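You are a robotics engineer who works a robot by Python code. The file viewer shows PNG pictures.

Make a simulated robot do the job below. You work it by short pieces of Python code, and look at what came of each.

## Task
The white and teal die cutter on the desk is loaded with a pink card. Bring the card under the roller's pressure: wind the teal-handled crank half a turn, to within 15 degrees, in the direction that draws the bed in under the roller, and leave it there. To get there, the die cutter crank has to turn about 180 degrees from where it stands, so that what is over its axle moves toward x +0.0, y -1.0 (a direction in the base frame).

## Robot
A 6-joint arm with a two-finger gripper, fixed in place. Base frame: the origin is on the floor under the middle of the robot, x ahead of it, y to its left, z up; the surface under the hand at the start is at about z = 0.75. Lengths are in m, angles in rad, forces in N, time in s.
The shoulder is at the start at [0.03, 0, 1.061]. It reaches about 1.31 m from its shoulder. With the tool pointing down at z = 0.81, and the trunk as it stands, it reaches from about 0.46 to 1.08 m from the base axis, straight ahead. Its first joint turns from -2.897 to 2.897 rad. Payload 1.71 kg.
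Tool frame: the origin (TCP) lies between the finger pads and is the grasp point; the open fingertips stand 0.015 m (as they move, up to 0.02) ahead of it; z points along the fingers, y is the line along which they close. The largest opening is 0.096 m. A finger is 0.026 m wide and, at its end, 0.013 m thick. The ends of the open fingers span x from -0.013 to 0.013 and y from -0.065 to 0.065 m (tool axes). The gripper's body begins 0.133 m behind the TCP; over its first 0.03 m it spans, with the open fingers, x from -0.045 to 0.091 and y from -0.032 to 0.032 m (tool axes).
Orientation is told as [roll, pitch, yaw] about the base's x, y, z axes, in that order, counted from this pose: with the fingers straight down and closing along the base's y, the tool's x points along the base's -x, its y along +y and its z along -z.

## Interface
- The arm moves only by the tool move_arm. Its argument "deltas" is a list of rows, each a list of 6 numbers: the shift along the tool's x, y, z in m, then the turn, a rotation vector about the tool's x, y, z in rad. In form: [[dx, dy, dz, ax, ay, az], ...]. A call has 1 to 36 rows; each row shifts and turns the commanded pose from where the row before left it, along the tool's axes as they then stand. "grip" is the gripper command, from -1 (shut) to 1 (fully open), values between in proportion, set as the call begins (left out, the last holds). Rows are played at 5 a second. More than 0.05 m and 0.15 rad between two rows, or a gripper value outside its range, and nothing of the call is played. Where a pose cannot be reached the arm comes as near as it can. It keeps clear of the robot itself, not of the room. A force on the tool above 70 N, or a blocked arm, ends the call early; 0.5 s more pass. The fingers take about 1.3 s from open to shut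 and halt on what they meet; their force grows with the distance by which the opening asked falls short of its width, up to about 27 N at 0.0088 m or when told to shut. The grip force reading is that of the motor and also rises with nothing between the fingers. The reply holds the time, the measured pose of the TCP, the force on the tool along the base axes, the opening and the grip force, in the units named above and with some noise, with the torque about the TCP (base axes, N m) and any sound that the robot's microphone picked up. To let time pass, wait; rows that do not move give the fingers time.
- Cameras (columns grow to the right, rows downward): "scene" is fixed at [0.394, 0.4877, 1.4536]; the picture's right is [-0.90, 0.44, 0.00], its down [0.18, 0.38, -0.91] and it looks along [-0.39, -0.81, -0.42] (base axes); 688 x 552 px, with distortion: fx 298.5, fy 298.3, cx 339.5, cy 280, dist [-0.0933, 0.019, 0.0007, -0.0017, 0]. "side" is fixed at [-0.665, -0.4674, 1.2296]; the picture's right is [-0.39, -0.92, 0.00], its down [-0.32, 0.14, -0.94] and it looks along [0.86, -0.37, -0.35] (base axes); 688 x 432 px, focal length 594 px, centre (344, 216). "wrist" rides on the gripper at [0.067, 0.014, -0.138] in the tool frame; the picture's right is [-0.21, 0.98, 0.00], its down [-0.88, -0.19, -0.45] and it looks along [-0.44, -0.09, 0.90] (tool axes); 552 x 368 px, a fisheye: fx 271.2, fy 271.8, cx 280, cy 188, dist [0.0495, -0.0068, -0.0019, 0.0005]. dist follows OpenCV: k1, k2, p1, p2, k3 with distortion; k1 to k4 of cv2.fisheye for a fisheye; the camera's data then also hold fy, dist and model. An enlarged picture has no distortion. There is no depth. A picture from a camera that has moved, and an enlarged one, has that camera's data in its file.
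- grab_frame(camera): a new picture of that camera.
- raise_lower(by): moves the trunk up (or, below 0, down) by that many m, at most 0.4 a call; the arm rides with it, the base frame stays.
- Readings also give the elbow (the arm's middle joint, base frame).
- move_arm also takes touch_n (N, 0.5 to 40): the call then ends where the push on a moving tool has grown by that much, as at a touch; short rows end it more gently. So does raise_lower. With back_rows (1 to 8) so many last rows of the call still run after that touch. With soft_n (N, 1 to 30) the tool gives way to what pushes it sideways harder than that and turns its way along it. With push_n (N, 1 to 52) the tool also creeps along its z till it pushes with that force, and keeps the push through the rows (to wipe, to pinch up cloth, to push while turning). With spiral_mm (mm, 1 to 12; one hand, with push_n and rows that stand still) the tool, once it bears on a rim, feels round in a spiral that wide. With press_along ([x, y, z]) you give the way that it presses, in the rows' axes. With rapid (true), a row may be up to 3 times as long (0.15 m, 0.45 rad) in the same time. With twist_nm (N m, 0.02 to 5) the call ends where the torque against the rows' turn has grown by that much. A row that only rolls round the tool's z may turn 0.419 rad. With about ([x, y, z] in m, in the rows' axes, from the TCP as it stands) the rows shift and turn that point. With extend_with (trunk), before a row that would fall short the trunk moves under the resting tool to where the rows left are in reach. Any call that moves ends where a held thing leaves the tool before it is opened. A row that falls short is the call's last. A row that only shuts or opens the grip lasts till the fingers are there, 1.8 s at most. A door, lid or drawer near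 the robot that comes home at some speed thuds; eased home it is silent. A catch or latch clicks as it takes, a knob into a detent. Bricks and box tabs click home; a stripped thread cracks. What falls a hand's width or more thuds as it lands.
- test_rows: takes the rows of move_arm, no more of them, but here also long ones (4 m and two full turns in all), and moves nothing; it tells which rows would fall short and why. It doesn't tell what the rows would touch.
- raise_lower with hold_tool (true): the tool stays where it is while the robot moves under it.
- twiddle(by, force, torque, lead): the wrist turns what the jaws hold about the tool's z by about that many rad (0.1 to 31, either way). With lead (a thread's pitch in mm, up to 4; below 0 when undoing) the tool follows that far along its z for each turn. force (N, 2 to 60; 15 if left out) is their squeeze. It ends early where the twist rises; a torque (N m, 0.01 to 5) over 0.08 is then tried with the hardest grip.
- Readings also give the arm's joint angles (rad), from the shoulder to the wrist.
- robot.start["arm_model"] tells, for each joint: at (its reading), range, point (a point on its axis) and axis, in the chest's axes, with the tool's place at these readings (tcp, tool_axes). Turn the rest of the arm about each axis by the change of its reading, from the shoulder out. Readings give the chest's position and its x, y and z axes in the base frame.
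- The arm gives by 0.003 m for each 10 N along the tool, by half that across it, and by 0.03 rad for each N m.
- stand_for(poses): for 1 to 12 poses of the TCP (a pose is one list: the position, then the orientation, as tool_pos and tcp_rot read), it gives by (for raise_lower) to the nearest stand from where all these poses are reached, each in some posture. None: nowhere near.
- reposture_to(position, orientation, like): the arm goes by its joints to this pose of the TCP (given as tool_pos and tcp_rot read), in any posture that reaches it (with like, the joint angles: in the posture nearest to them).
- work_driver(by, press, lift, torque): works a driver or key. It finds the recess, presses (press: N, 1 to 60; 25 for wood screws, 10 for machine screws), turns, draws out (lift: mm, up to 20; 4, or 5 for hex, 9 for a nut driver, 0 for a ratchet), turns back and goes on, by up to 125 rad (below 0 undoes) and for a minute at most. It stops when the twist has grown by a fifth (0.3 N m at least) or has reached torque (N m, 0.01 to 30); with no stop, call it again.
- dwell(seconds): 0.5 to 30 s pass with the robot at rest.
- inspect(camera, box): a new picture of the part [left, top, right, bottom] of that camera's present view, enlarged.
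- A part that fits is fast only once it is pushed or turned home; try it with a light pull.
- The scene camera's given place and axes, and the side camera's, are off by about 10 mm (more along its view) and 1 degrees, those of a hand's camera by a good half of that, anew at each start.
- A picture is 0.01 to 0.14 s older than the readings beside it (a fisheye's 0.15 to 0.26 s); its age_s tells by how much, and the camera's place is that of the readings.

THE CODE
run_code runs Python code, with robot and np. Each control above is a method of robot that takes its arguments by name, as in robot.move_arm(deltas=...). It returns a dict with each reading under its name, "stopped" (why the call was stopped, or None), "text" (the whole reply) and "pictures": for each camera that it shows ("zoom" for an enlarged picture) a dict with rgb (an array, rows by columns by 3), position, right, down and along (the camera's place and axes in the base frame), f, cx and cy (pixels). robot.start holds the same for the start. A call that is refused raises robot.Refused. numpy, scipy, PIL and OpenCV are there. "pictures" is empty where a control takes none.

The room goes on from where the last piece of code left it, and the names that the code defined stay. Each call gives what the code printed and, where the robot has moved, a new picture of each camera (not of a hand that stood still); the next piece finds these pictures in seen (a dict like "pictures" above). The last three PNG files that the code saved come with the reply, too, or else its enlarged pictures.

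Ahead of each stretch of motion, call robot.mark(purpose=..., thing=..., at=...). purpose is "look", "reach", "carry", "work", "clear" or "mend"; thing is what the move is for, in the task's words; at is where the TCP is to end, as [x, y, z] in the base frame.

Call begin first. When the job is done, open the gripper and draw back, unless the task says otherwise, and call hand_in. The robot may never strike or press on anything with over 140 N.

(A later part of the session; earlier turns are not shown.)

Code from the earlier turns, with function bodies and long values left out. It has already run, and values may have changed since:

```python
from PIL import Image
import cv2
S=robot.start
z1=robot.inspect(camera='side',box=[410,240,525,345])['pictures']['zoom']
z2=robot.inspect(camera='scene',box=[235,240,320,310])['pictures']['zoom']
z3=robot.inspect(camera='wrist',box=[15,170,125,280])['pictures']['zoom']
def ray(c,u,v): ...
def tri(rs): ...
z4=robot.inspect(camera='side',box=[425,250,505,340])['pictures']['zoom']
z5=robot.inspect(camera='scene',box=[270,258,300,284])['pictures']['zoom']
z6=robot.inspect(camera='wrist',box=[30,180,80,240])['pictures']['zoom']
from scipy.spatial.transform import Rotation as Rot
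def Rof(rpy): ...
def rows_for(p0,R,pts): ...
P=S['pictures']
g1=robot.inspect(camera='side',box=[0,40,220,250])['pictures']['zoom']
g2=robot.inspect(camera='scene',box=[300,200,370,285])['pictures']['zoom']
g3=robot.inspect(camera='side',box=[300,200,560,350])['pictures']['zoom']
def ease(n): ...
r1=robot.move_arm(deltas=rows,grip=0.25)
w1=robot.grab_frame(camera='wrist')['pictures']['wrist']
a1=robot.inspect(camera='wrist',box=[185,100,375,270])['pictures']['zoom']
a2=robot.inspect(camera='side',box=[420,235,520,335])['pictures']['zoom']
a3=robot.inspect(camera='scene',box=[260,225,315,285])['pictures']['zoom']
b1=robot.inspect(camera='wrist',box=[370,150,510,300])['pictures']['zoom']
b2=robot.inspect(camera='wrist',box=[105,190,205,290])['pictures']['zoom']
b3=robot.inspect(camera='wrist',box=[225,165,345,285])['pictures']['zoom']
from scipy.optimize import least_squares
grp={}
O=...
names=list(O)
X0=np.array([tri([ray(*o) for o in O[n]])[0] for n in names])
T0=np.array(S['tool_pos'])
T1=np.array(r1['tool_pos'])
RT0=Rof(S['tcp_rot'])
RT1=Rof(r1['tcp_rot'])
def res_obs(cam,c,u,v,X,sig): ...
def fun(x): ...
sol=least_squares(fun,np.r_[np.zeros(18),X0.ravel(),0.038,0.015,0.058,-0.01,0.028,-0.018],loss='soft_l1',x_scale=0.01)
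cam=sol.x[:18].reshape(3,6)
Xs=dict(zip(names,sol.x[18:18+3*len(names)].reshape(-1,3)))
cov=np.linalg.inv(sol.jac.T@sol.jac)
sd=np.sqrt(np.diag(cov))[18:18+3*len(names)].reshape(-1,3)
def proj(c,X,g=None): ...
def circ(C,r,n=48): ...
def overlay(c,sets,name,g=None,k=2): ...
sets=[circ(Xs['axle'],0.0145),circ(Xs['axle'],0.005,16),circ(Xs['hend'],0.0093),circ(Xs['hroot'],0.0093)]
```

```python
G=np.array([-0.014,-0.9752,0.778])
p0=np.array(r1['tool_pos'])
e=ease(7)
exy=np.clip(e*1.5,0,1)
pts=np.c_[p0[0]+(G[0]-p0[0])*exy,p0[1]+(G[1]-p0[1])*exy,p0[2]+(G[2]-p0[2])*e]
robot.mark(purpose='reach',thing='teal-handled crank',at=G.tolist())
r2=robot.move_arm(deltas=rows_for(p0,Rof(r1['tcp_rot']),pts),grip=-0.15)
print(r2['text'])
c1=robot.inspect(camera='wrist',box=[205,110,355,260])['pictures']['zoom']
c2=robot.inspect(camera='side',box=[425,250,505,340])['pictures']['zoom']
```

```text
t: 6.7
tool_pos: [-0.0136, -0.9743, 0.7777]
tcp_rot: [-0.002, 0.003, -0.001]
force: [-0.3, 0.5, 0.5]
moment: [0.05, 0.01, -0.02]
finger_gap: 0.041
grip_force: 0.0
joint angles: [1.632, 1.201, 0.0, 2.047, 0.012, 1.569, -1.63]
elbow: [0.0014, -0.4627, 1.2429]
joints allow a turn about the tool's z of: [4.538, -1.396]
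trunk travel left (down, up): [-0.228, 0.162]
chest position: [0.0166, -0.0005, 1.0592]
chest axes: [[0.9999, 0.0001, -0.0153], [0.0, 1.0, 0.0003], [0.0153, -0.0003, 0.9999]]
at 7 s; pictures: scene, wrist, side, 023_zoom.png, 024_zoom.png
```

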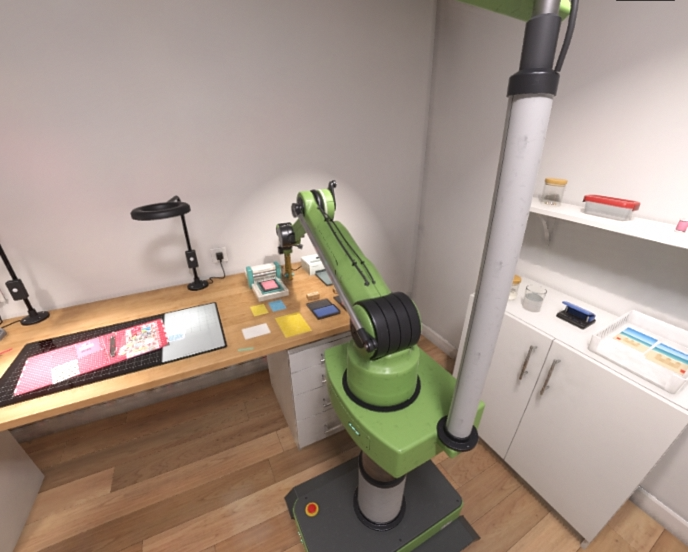

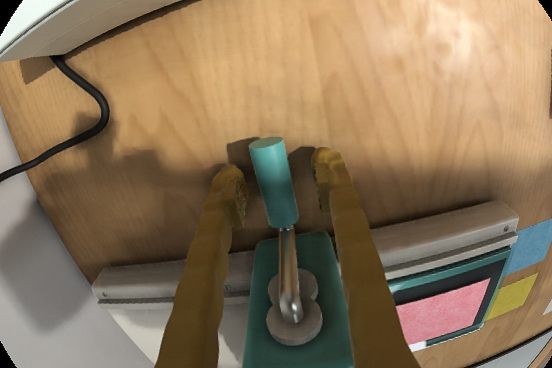

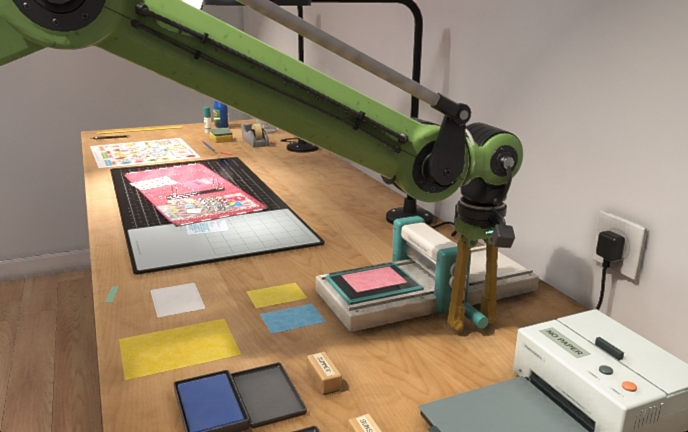

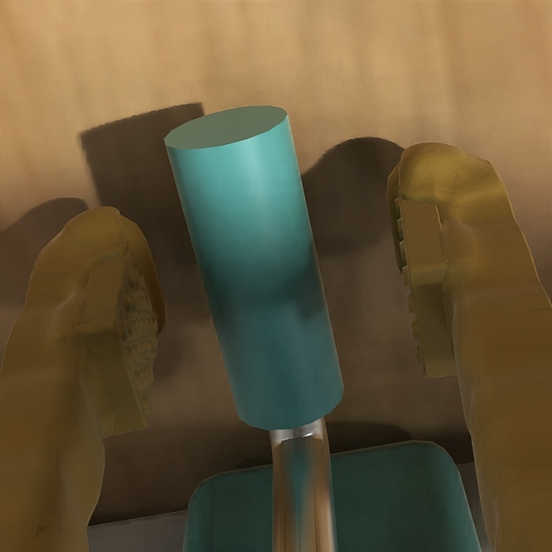

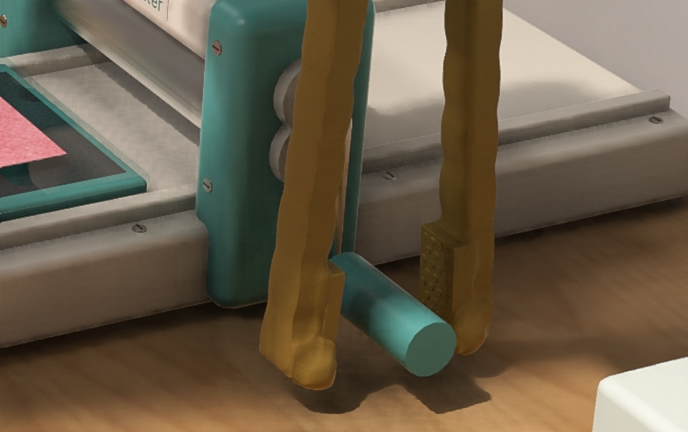

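```python
r3=robot.move_arm(deltas=[[0,-0.001,0,0,0,0]]+[[0]*6]*3,grip=-1)
print(r3['text'])
c1=robot.inspect(camera='wrist',box=[205,110,355,260])['pictures']['zoom']
c2=robot.inspect(camera='side',box=[425,250,505,340])['pictures']['zoom']
```

```text
t: 7.8
tool_pos: [-0.0145, -0.9751, 0.7788]
tcp_rot: [-0.002, 0.003, -0.003]
force: [0.6, 0.6, 0.1]
mean force: [0.12, -0.26, 0.2]
moment: [-0.05, -0.05, -0.01]
finger_gap: 0.0155
grip_force: 8.4
joint angles: [1.632, 1.203, 0.0, 2.044, 0.01, 1.569, -1.63]
elbow: [0.0015, -0.4643, 1.2422]
joints allow a turn about the tool's z of: [4.538, -1.396]
trunk travel left (down, up): [-0.228, 0.162]
chest position: [0.0166, -0.0005, 1.0592]
chest axes: [[0.9999, 0.0, -0.0153], [0.0, 1.0, 0.0003], [0.0153, -0.0003, 0.9999]]
at 8 s; pictures: scene, wrist, side, 027_zoom.png, 028_zoom.png
```

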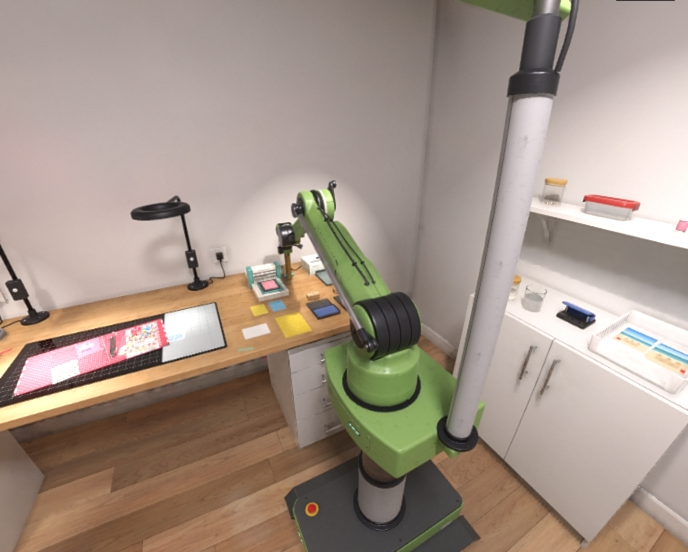

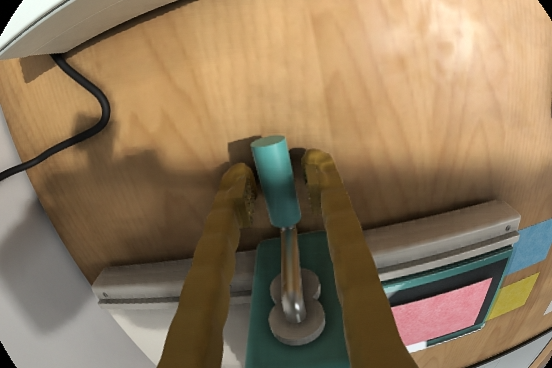

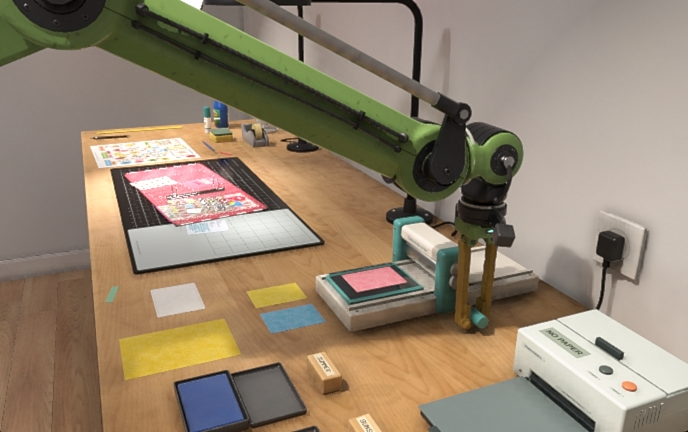

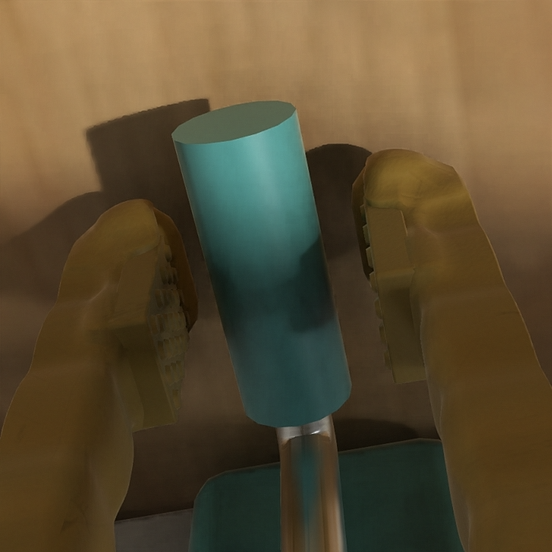

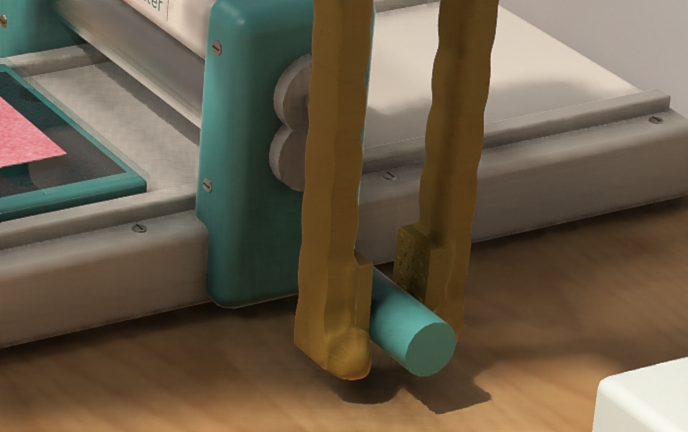

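```python
Rc=0.0555
Pg=np.array([-0.014,-0.9752,0.7783])
def arc(a): return Pg+np.array([0,Rc*np.sin(a),Rc*(1-np.cos(a))])
RT=Rof([-0.002,0.002,-0.001])
robot.mark(purpose='work',thing='teal-handled crank',at=arc(np.pi).tolist())
angs=np.radians([0,2,6,11,16,21,26,31,36,41,46,50])
r4=robot.move_arm(deltas=rows_for(arc(0),RT,[arc(a) for a in angs]),touch_n=15)
print(r4['text'],arc(angs[-1]))
c1=robot.inspect(camera='wrist',box=[185,110,355,280])['pictures']['zoom']
c2=robot.inspect(camera='side',box=[410,240,525,345])['pictures']['zoom']
```

```text
t: 10.5
tool_pos: [-0.0135, -0.9342, 0.7944]
tcp_rot: [0.003, 0.003, 0.0]
force: [0.5, -9.1, -4.0]
moment: [0.24, -0.01, 0.02]
finger_gap: 0.0153
grip_force: 26.6
joint angles: [1.634, 1.096, 0.0, 2.122, 0.01, 1.576, -1.634]
elbow: [0.0004, -0.4427, 1.2899]
joints allow a turn about the tool's z of: [4.538, -1.396]
trunk travel left (down, up): [-0.228, 0.162]
chest position: [0.0173, -0.0012, 1.0605]
chest axes: [[0.9999, 0.0, -0.0153], [0.0, 1.0, 0.0007], [0.0153, -0.0007, 0.9999]] [-0.014      -0.93268453  0.79812529]
at 11 s; pictures: scene, wrist, side, 031_zoom.png, 032_zoom.png
```

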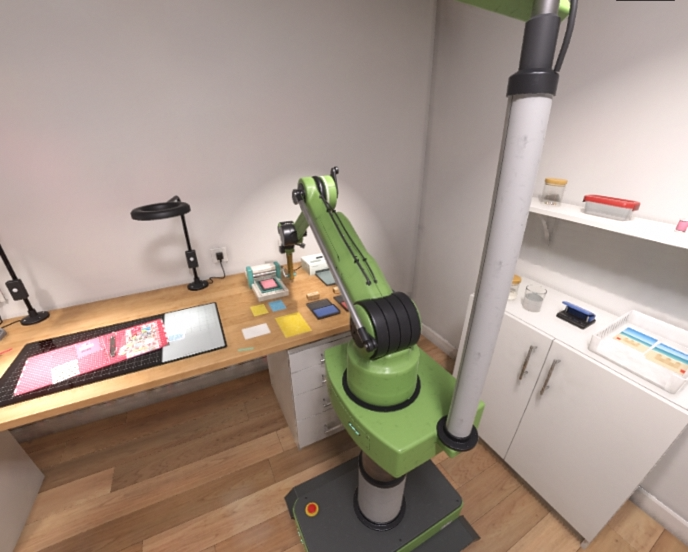

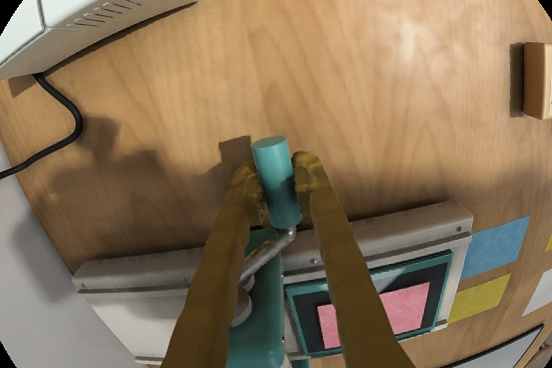

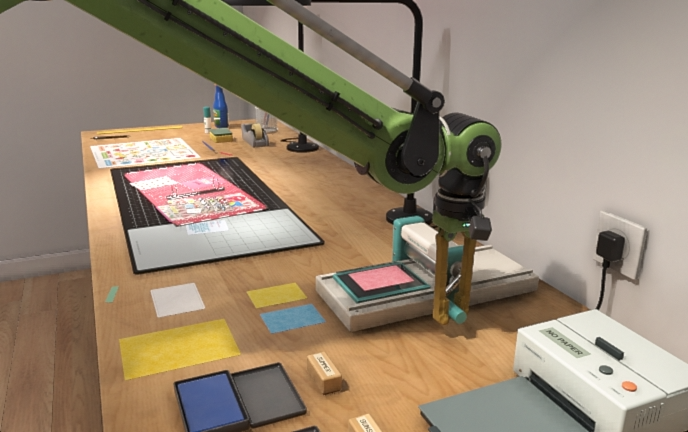

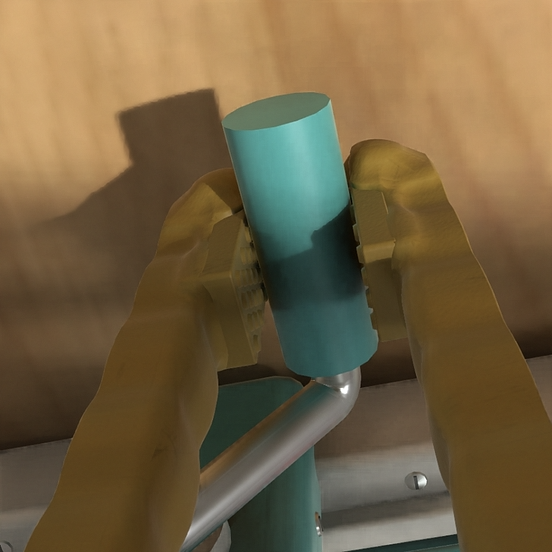

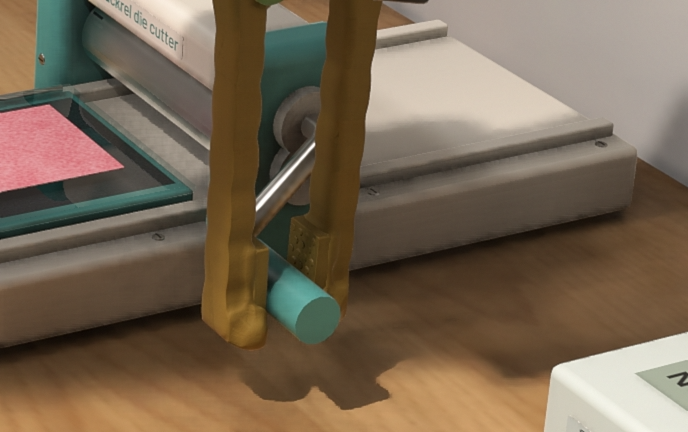

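```python
def cray(c,u,v,g):
    o,d=ray(c,u,v);return o+cam[g][:3],Rot.from_rotvec(cam[g][3:]).apply(d)
def onx(c,u,v,g,x):
    o,d=cray(c,u,v,g);return o+d*(x-o[0])/d[0]
AX=np.array([0.0296,-0.9752,0.8338])
def ang(h): return np.degrees(np.arctan2(h[1]-AX[1],AX[2]-h[2]))%360,np.hypot(*(h-AX)[1:])
h=onx(c2,318,320,0,Xs['hend'][0]);print(h,ang(h),h-np.array(r4['tool_pos']))
h=tri([cray(c2,318,320,0),cray(c1,277,111,2)]);print(h,ang(h[0]))
h0=onx(z4,431,348,0,Xs['hend'][0]);print(h0,ang(h0),h0-np.array(r3['tool_pos']))
print(r4['stopped'])
c3=robot.inspect(camera='side',box=[425,280,490,335])['pictures']['zoom']
```

```text
[-0.04006517 -0.9345318   0.79529907] (np.float64(46.56809329827343), np.float64(0.05600199683456468)) [-0.02656517 -0.0003318   0.00089907]
(array([-0.04081166, -0.9344114 ,  0.7956239 ]), [0.4, 0.4]) (np.float64(46.89490523768764), np.float64(0.05586702917472091))
[-0.04006517 -0.97507119  0.77836669] (np.float64(0.13313979215790478), np.float64(0.0554334595014693)) [-2.55651681e-02  2.88121516e-05 -4.33309839e-04]
None
at 11 s; pictures: 034_zoom.png
```

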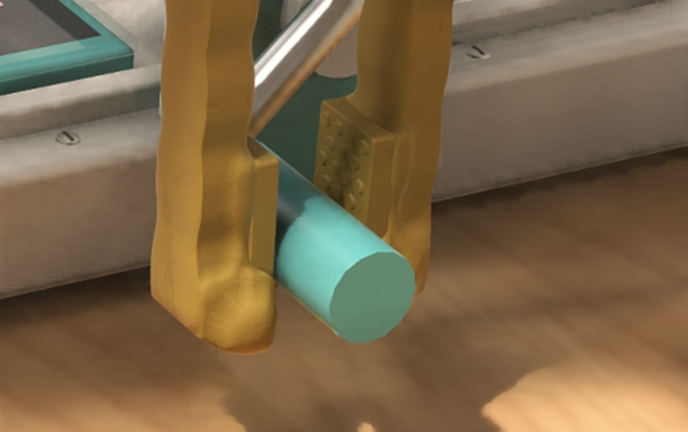

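```python
from scipy.optimize import brentq
def sim(dfun,mu,N,tau,r=0.0088,ky=5000,kz=3300):
    phi=np.radians(46.7);zt=-Rc*np.cos(phi)-0.0;out=[]
    for th in np.radians(np.arange(50.25,183.1,0.25)):
        yc=Rc*np.sin(th);zc=-Rc*np.cos(th)+dfun(np.degrees(th))-0.001
        def forces(dp):
            p=phi+dp;Fy=ky*(yc-Rc*np.sin(p))
            N1=max(N+Fy/2,Fy,0);N2=N1-Fy
            dzh=-Rc*np.cos(p)+Rc*np.cos(phi)
            def fr(z):
                s=z-zt-dzh
                return mu*N1*np.tanh((s+r*dp)/2e-6),mu*N2*np.tanh((s-r*dp)/2e-6)
            z=brentq(lambda z:kz*(zc-z)-sum(fr(z)),zc-0.2,zc+0.2,xtol=1e-13)
            f1,f2=fr(z)
            return Rc*(Fy*np.cos(p)+(f1+f2)*np.sin(p))-r*(f1-f2)-tau*np.tanh(dp/1e-4),z,Fy,f1+f2
        dp=brentq(lambda d:forces(d)[0],-0.02,0.2);_,zt2,Fy,Fz=forces(dp);phi+=dp;zt=zt2
        out.append([np.degrees(th),np.degrees(phi),Fy,Fz,1000*(zt+Rc*np.cos(phi))])
    return np.array(out)
plans={'circle':lambda t:0,'roll':lambda t:np.interp(t,[50,78,153,183],[0,-0.003,0.0085,0.0085]),'roll2':lambda t:np.interp(t,[50,75,160,183],[0,-0.0035,0.0095,0.0095])}
for n,f in plans.items():
    for mu,N,tau in((0.5,26.6,0.27),(1,13.3,0.27),(0.5,26.6,0.55)):
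        try:
            o=sim(f,mu,N,tau);F=np.hypot(o[:,2],o[:,3])
            print(n,mu,tau,'F',F[::40].round(0),'d',o[:,4].min().round(1),o[:,4].max().round(1),'end',o[-1,1].round(1))
        except Exception as ex: print(n,mu,tau,ex)
```

```text
circle 0.5 0.27 F [10. 10. 11. 10.  8.  9. 14. 22. 31. 39. 34. 28. 23. 17.] d -0.2 11.3 end 181.6
circle 1 0.27 F [ 9.  9. 10.  9.  8.  8. 12. 19. 26. 35. 42. 34. 27. 21.] d -1.1 12.2 end 181.6
circle 0.5 0.55 F [12. 16. 16. 14. 13. 13. 17. 25. 35. 44. 45. 37. 31. 25.] d 0.0 12.8 end 180.6
roll 0.5 0.27 F [10. 10. 11. 11.  8.  8. 11. 14. 17. 19. 18. 14. 12. 10.] d -0.5 11.8 end 181.1
roll 1 0.27 F [ 9.  9. 10.  9.  8.  8.  9. 11. 12. 13. 14. 17. 17. 13.] d -2.0 12.4 end 181.2
roll 0.5 0.55 F [12. 16. 17. 16. 13. 13. 16. 19. 23. 25. 27. 24. 19. 16.] d -0.1 13.9 end 180.1
roll2 0.5 0.27 F [10. 10. 12. 10.  8.  8. 11. 14. 16. 18. 18. 14. 12. 10.] d -0.8 11.5 end 181.1
roll2 1 0.27 F [ 9.  9. 10.  9.  8.  8.  9. 10. 11. 11. 12. 12. 16. 13.] d -2.5 12.5 end 181.2
roll2 0.5 0.55 F [12. 16. 17. 15. 13. 13. 15. 19. 22. 24. 26. 22. 18. 16.] d -0.2 13.7 end 180.1
at 11 s; pictures: none, as the robot has not moved
```

```python
dfun=lambda t:np.interp(t,[50,75,160,183],[0,-0.0035,0.0095,0.0095])
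def cmd(t): return arc(np.radians(t))+np.array([0,0,dfun(t)])
ths=[52]+list(np.linspace(56,110,14))+[112]
r5=robot.move_arm(deltas=rows_for(cmd(50),RT,[cmd(t) for t in ths]),touch_n=15)
print(r5['text'],r5['stopped'],cmd(112))
c1=robot.inspect(camera='wrist',box=[185,110,355,280])['pictures']['zoom']
c2=robot.inspect(camera='side',box=[410,240,525,345])['pictures']['zoom']
c3=robot.inspect(camera='scene',box=[262,250,304,290])['pictures']['zoom']
```

```text
t: 14.1
tool_pos: [-0.0151, -0.9194, 0.8535]
tcp_rot: [0.011, 0.002, -0.002]
force: [1.9, 8.3, -6.6]
moment: [0.28, -0.06, -0.02]
finger_gap: 0.0158
grip_force: 26.9
joint angles: [1.637, 1.007, 0.0, 2.073, 0.014, 1.581, -1.635]
elbow: [0.0029, -0.4216, 1.3288]
joints allow a turn about the tool's z of: [4.538, -1.396]
trunk travel left (down, up): [-0.228, 0.162]
chest position: [0.0174, -0.0007, 1.0605]
chest axes: [[0.9999, 0.0, -0.0154], [0.0, 1.0, 0.0002], [0.0154, -0.0002, 0.9999]] None [-0.014      -0.9237413   0.85674949]
at 14 s; pictures: scene, wrist, side, 036_zoom.png, 037_zoom.png, 038_zoom.png
```

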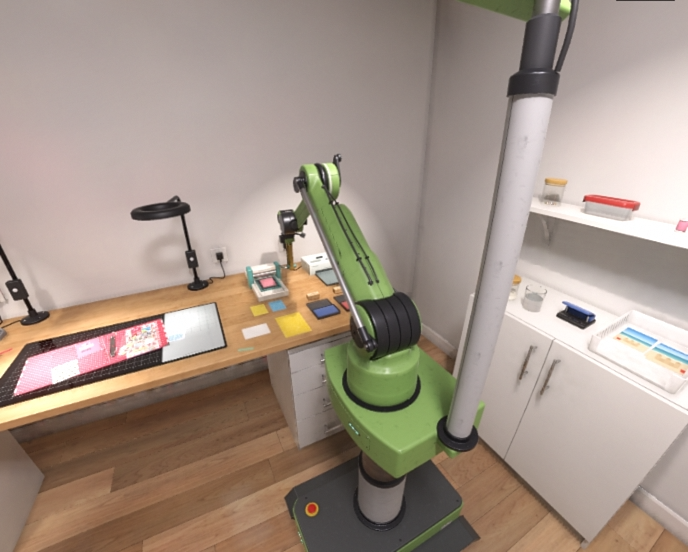

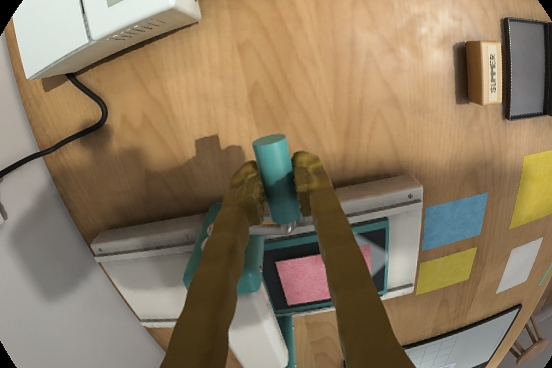

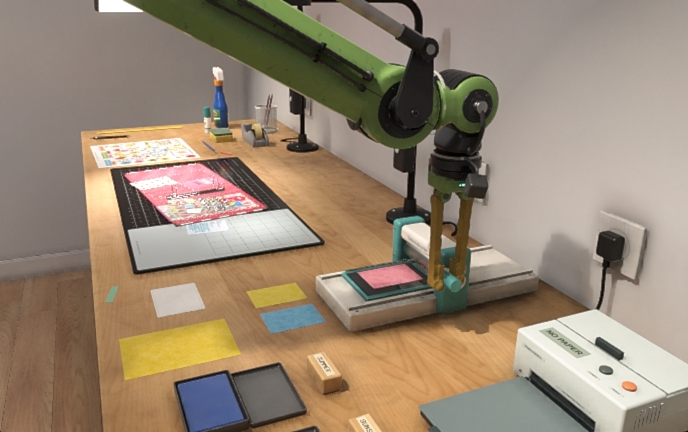

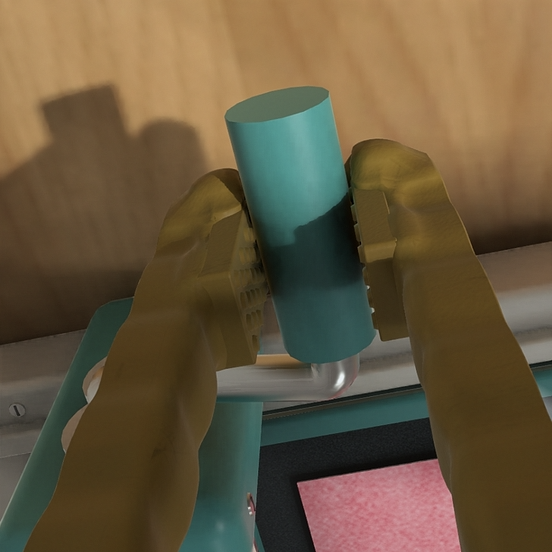

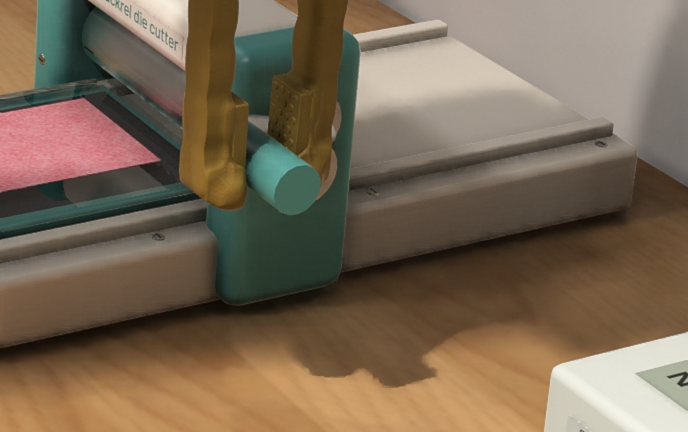

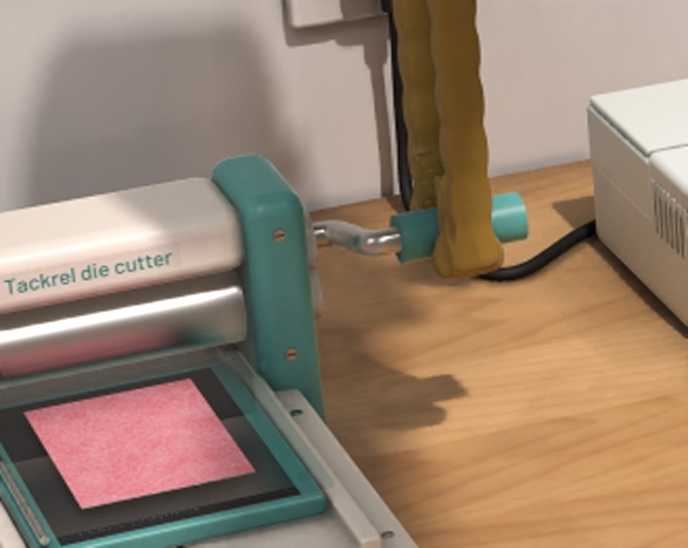

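```python
h=onx(c2,297.5,189.5,0,Xs['hend'][0]);print(h,ang(h),h-np.array(r5['tool_pos']))
h=tri([cray(c2,297.5,189.5,0),cray(c1,277,105,2),cray(c3,523,215,1)]);print(h,ang(h[0]))
o=sim(dfun,1,13.3,0.27,ky=3000);print(o[::16].round(1))
o=sim(dfun,0.5,26.6,0.27,ky=3000);print(o[::16].round(1))
```

```text
[-0.04006517 -0.92109512  0.8493549 ] (np.float64(106.03969946844504), np.float64(0.056296479378424684)) [-0.02496517 -0.00169512 -0.0041451 ]
(array([-0.04090213, -0.92137686,  0.84931726]), [0.8, 0.8, 0.2]) (np.float64(106.08231519613759), np.float64(0.05601531823440936))
[[ 5.030e+01  4.670e+01  6.800e+00  5.000e+00 -0.000e+00]
 [ 5.420e+01  5.040e+01  6.700e+00  6.100e+00 -5.000e-01]
 [ 5.820e+01  5.420e+01  6.500e+00  6.500e+00 -9.000e-01]
 [ 6.220e+01  5.770e+01  6.600e+00  6.600e+00 -9.000e-01]
 [ 6.620e+01  6.110e+01  6.700e+00  6.700e+00 -8.000e-01]
 [ 7.020e+01  6.420e+01  6.800e+00  6.800e+00 -5.000e-01]
 [ 7.420e+01  6.730e+01  6.700e+00  7.000e+00 -1.000e-01]
 [ 7.820e+01  7.110e+01  5.500e+00  7.400e+00  4.000e-01]
 [ 8.220e+01  7.510e+01  4.000e+00  7.700e+00  1.000e+00]
 [ 8.620e+01  7.920e+01  2.600e+00  7.900e+00  1.600e+00]
 [ 9.020e+01  8.320e+01  1.200e+00  7.900e+00  2.200e+00]
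 [ 9.420e+01  8.730e+01 -3.000e-01  7.800e+00  2.800e+00]
 [ 9.830e+01  9.130e+01 -1.700e+00  7.600e+00  3.400e+00]
 [ 1.022e+02  9.540e+01 -3.100e+00  7.200e+00  4.000e+00]
 [ 1.062e+02  9.950e+01 -4.400e+00  6.700e+00  4.700e+00]
 [ 1.102e+02  1.035e+02 -5.700e+00  6.100e+00  5.300e+00]
 [ 1.142e+02  1.076e+02 -6.900e+00  5.300e+00  5.900e+00]
 [ 1.182e+02  1.117e+02 -8.000e+00  4.500e+00  6.500e+00]
 [ 1.222e+02  1.158e+02 -9.100e+00  3.500e+00  7.100e+00]
 [ 1.263e+02  1.199e+02 -1.010e+01  2.400e+00  7.700e+00]
 [ 1.303e+02  1.240e+02 -1.090e+01  1.300e+00  8.400e+00]
 [ 1.342e+02  1.282e+02 -1.170e+01  0.000e+00  9.000e+00]
 [ 1.382e+02  1.323e+02 -1.230e+01 -1.300e+00  9.600e+00]
 [ 1.422e+02  1.364e+02 -1.280e+01 -2.600e+00  1.020e+01]
 [ 1.462e+02  1.406e+02 -1.310e+01 -4.000e+00  1.090e+01]
 [ 1.502e+02  1.448e+02 -1.340e+01 -5.400e+00  1.150e+01]
 [ 1.542e+02  1.490e+02 -1.340e+01 -6.800e+00  1.210e+01]
 [ 1.582e+02  1.532e+02 -1.340e+01 -8.200e+00  1.270e+01]
 [ 1.622e+02  1.573e+02 -1.360e+01 -1.030e+01  1.330e+01]
 [ 1.663e+02  1.612e+02 -1.400e+01 -1.320e+01  1.390e+01]
 [ 1.702e+02  1.658e+02 -1.270e+01 -1.360e+01  1.350e+01]
 [ 1.742e+02  1.704e+02 -1.110e+01 -1.270e+01  1.280e+01]
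 [ 1.782e+02  1.748e+02 -9.900e+00 -1.150e+01  1.220e+01]
 [ 1.822e+02  1.791e+02 -9.100e+00 -1.020e+01  1.160e+01]]
[[ 50.3  46.7   6.8   5.    0. ]
 [ 54.2  49.7   8.1   4.8   0.4]
 [ 58.2  52.8   9.    4.6   0.8]
 [ 62.2  56.    9.3   4.7   1.1]
 [ 66.2  59.1   9.6   4.8   1.4]
 [ 70.2  62.1   9.5   5.2   1.8]
 [ 74.2  65.1   9.2   5.6   2.2]
 [ 78.2  68.9   7.7   6.3   2.8]
 [ 82.2  72.9   5.9   7.    3.3]
 [ 86.2  76.9   4.    7.5   3.9]
 [ 90.2  80.9   2.1   7.8   4.5]
 [ 94.2  84.9   0.2   7.9   5.1]
 [ 98.3  88.9  -1.7   7.8   5.7]
 [102.2  92.9  -3.6   7.4   6.3]
 [106.2  97.   -5.4   6.9   6.9]
 [110.2 101.1  -7.2   6.3   7.6]
 [114.2 105.1  -8.9   5.4   8.2]
 [118.2 109.2 -10.5   4.3   8.8]
 [122.2 113.3 -12.1   3.1   9.4]
 [126.3 117.5 -13.5   1.7  10. ]
 [130.3 121.6 -14.7   0.2  10.6]
 [134.2 125.8 -15.8  -1.4  11.3]
 [138.2 130.  -16.7  -3.2  11.9]
 [142.2 134.2 -17.4  -5.1  12.5]
 [146.2 138.5 -17.9  -7.   13.1]
 [150.2 142.8 -18.2  -8.9  13.7]
 [154.2 148.  -15.8  -8.3  13.1]
 [158.2 153.1 -13.6  -6.8  12.4]
 [162.2 157.7 -12.4  -6.3  11.9]
 [166.3 162.2 -11.4  -5.8  11.3]
 [170.2 166.5 -10.6  -5.3  10.8]
 [174.2 170.8 -10.   -5.   10.5]
 [178.2 175.   -9.5  -4.8  10.1]
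 [182.2 179.1  -9.2  -4.6   9.9]]
at 14 s; pictures: none, as the robot has not moved
```

```python
Rc=0.0558
def arc2(t): a=np.radians(t);return np.array([-0.014,AX[1]+Rc*np.sin(a),AX[2]-Rc*np.cos(a)])
cur=np.array([-0.014,-0.92374,0.85675])
hp=arc2(106)+np.array([0,0.0007,0])
seat=hp+np.array([0,0,-0.005])
up=np.array([0,0,1.])
robot.mark(purpose='work',thing='teal-handled crank',at=(arc2(180)+0.003*up).tolist())
r6=robot.move_arm(deltas=rows_for(cur,RT,[hp+0.005*up,hp+0.004*up,hp+0.002*up,hp-0.002*up,seat]),grip=-0.52)
print(r6['text'],seat)
c2=robot.inspect(camera='side',box=[410,240,525,345])['pictures']['zoom']
```

```text
t: 15.4
tool_pos: [-0.0144, -0.9199, 0.8432]
tcp_rot: [-0.003, -0.002, -0.001]
force: [-0.1, -0.4, -0.2]
moment: [0.01, 0.0, -0.01]
finger_gap: 0.0229
grip_force: 0.1
joint angles: [1.637, 1.009, 0.0, 2.096, 0.017, 1.569, -1.637]
elbow: [0.0029, -0.4217, 1.3256]
joints allow a turn about the tool's z of: [4.538, -1.396]
trunk travel left (down, up): [-0.228, 0.162]
chest position: [0.0173, -0.0009, 1.0605]
chest axes: [[0.9999, 0.0, -0.0153], [0.0, 1.0, 0.0004], [0.0153, -0.0004, 0.9999]] [-0.014      -0.9208616   0.84418056]
at 15 s; pictures: scene, wrist, side, 041_zoom.png
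```

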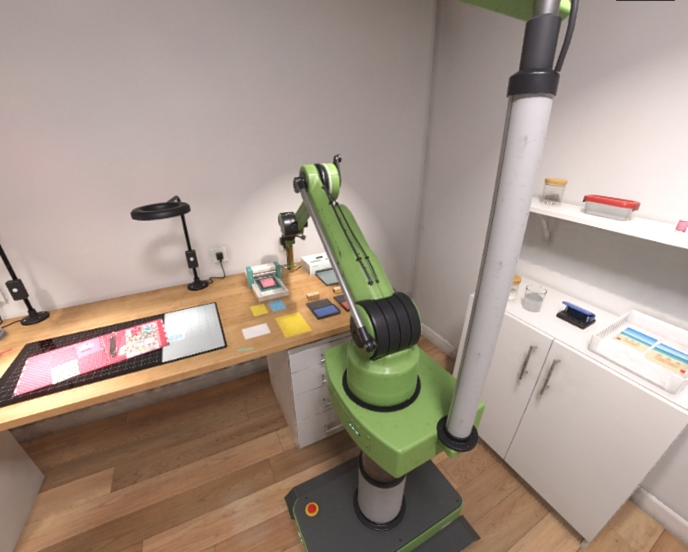

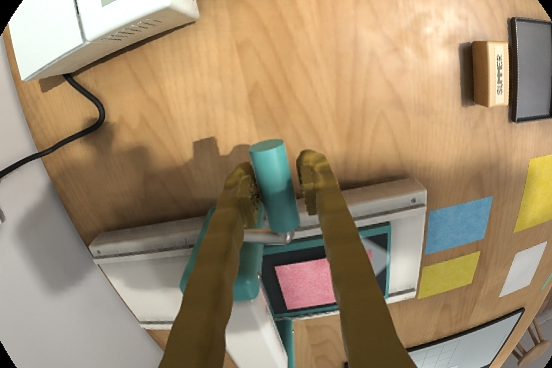

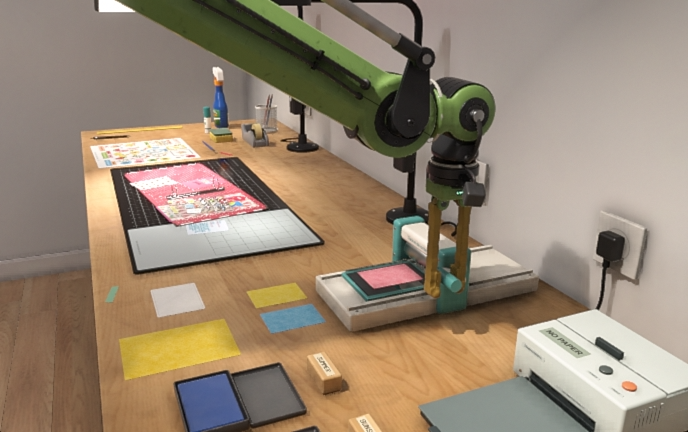

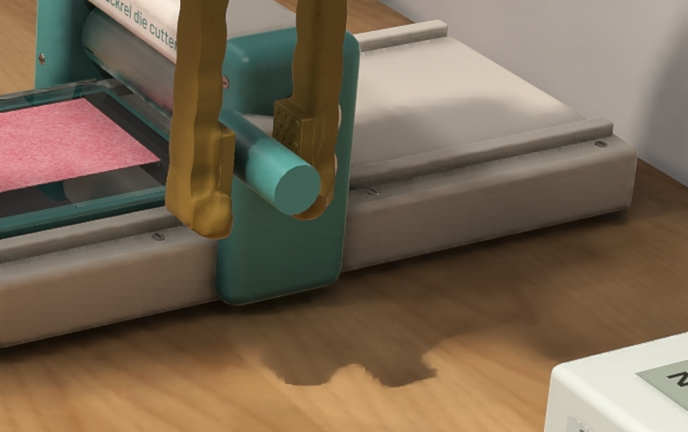

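```python
def cmd2(ph):
    lead=np.interp(ph,[106,108,160,180],[0,3,3.5,4.5])
    d=-0.005+0.0088*np.radians(min(ph,162)-106)
    return arc2(ph+lead)+d*up
phs=[106]*4+[107]+list(np.linspace(110,178,16))+[180]
r7=robot.move_arm(deltas=rows_for(seat,RT,[cmd2(p) for p in phs]),grip=-1,touch_n=22)
print(r7['text'],r7['stopped'],cmd2(180))
c1=robot.inspect(camera='wrist',box=[185,110,355,280])['pictures']['zoom']
c2=robot.inspect(camera='side',box=[410,220,525,325])['pictures']['zoom']
c3=robot.inspect(camera='scene',box=[255,243,305,293])['pictures']['zoom']
```

```text
t: 20.7
tool_pos: [-0.0145, -0.9761, 0.8935]
tcp_rot: [0.009, 0.0, -0.001]
force: [-1.7, 8.5, -0.1]
moment: [0.3, -0.01, 0.04]
finger_gap: 0.0157
grip_force: 26.7
joint angles: [1.634, 1.093, 0.0, 1.892, 0.016, 1.581, -1.634]
elbow: [0.0035, -0.4401, 1.2907]
joints allow a turn about the tool's z of: [4.538, -1.396]
trunk travel left (down, up): [-0.228, 0.162]
chest position: [0.0167, 0.0, 1.0595]
chest axes: [[0.9999, 0.0, -0.0152], [0.0, 1.0, -0.0001], [0.0152, 0.0001, 0.9999]] None [-0.014      -0.97957802  0.89302897]
at 21 s; pictures: scene, wrist, side, 044_zoom.png, 045_zoom.png, 046_zoom.png
```

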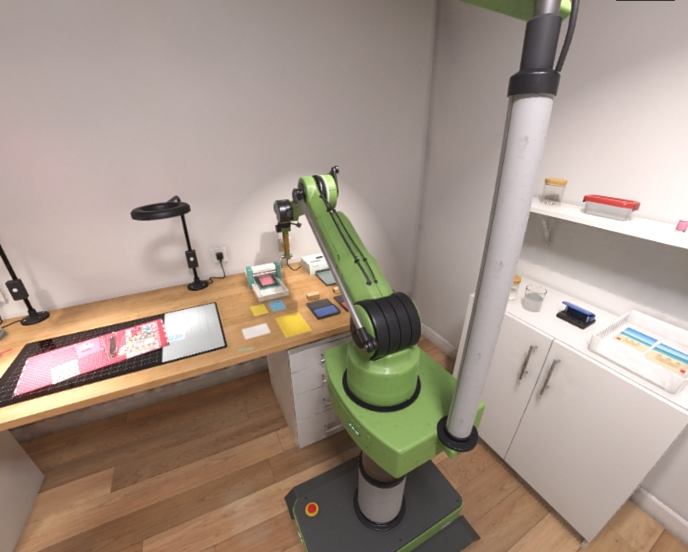

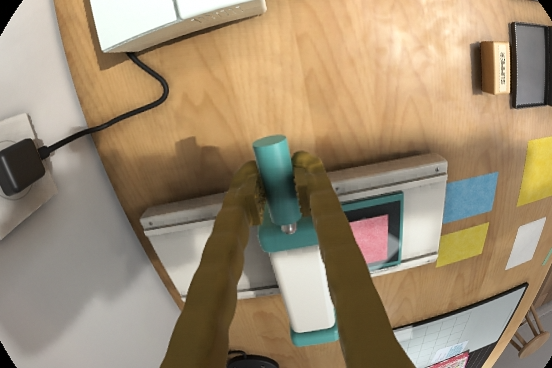

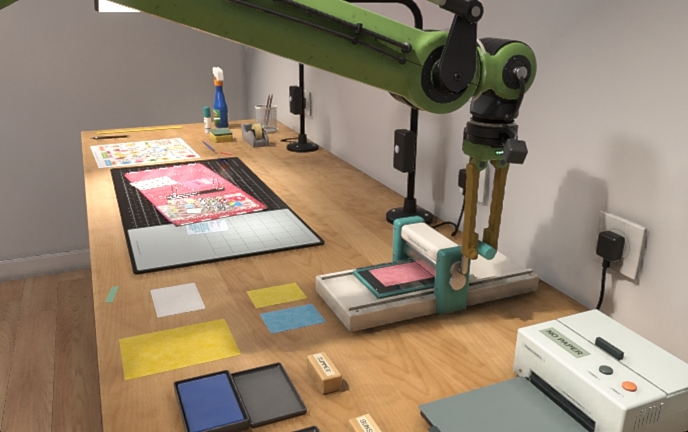

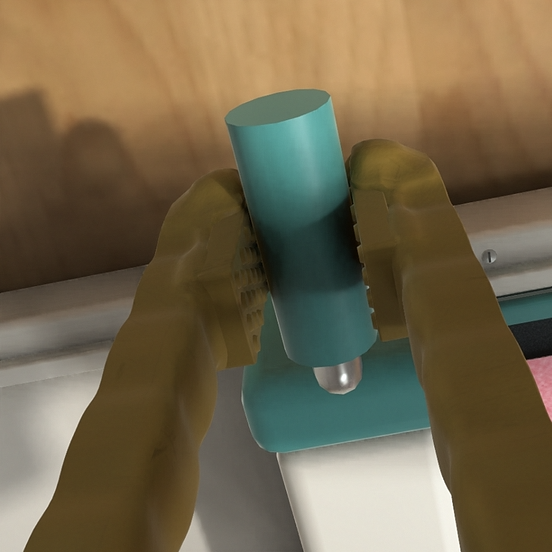

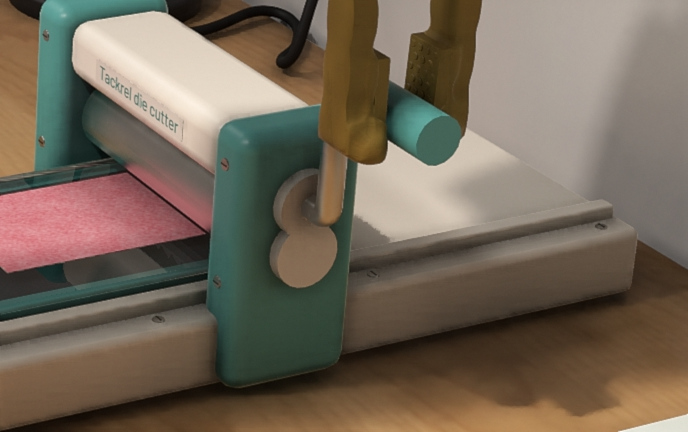

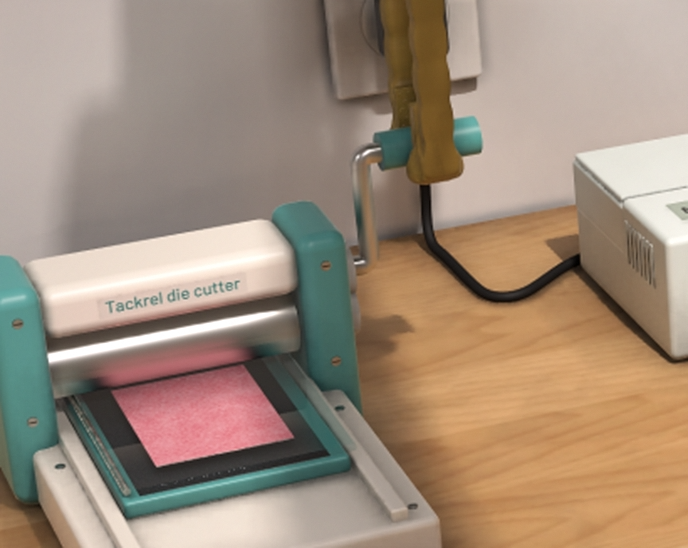

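```python
h=tri([cray(c2,439,141,0),cray(c1,278,107,2),cray(c3,478,134,1)]);print(h,ang(h[0]))
assert abs(ang(h[0])[0]-180)<6
c0=cmd2(180);b=c0+np.array([0,0.003,0])
offs=[[0,0,0],[0,0,0],[0,0,0.002],[0,0,0.012],[0,0,0.032],[0,0.003,0.06],[0,0.015,0.09],[0,0.035,0.115],[0,0.055,0.13],[0,0.065,0.135]]
pts=[b+np.array(o) for o in offs]
robot.mark(purpose='clear',thing='teal-handled crank',at=pts[-1].tolist())
r8=robot.move_arm(deltas=rows_for(c0,RT,pts),grip=1)
print(r8['text'])
c1=robot.inspect(camera='wrist',box=[130,80,340,260])['pictures']['zoom']
c2=robot.inspect(camera='side',box=[410,220,525,325])['pictures']['zoom']
c3=robot.inspect(camera='scene',box=[255,243,305,293])['pictures']['zoom']
```

```text
(array([-0.0401876 , -0.97681164,  0.88956007]), [1.0, 1.1, 0.9]) (np.float64(181.65557055510263), np.float64(0.055783352615296995))
t: 23.2
tool_pos: [-0.0137, -0.9105, 1.0271]
tcp_rot: [-0.005, 0.003, 0.0]
force: [-1.1, 0.1, 0.2]
moment: [0.03, 0.01, 0.0]
finger_gap: 0.0955
grip_force: 0.1
joint angles: [1.641, 0.822, 0.0, 1.836, 0.014, 1.567, -1.641]
elbow: [0.0047, -0.3649, 1.3989]
joints allow a turn about the tool's z of: [4.538, -1.396]
trunk travel left (down, up): [-0.228, 0.162]
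chest position: [0.0169, -0.0004, 1.0595]
chest axes: [[0.9999, 0.0, -0.0153], [0.0, 1.0, 0.0004], [0.0153, -0.0004, 0.9999]]
at 23 s; pictures: scene, wrist, side, 049_zoom.png, 050_zoom.png, 051_zoom.png
```

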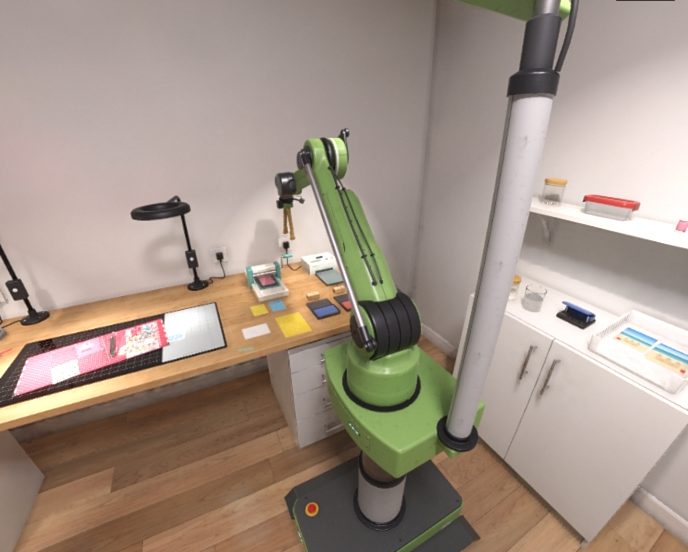

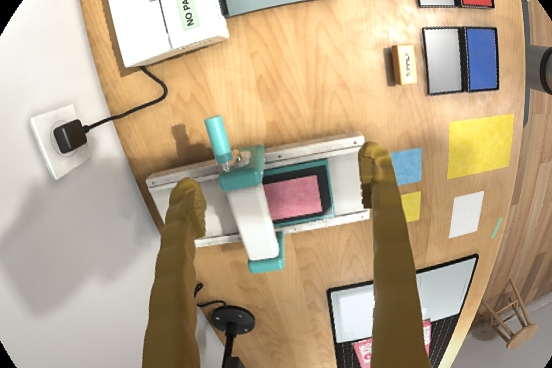

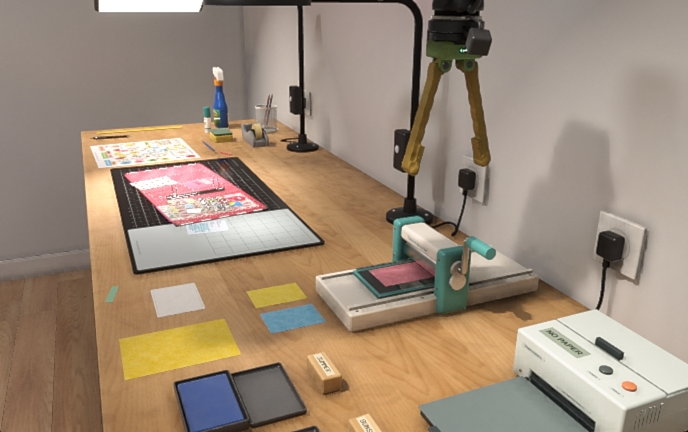

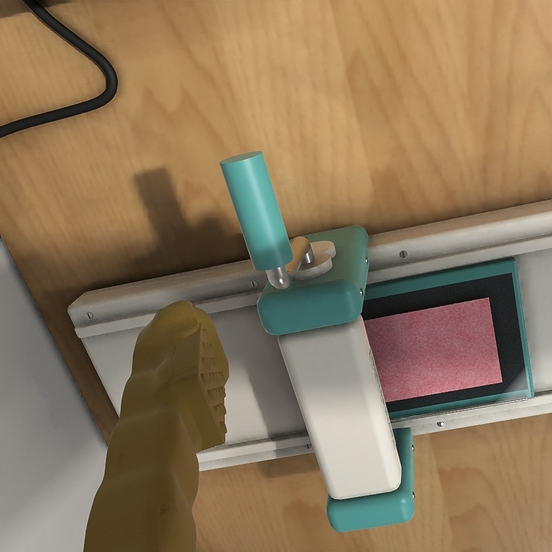

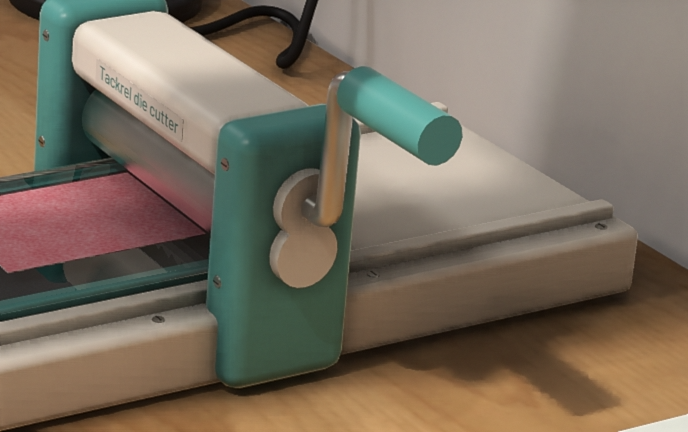

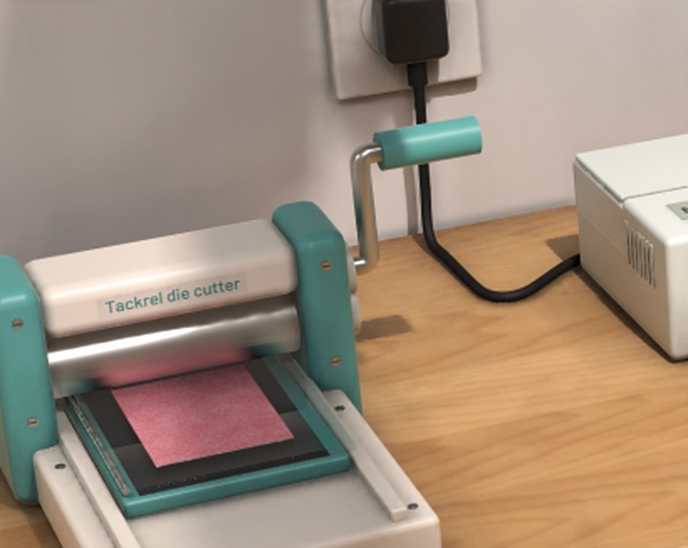

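Request:
hand_in()

```text
Handed in.
```

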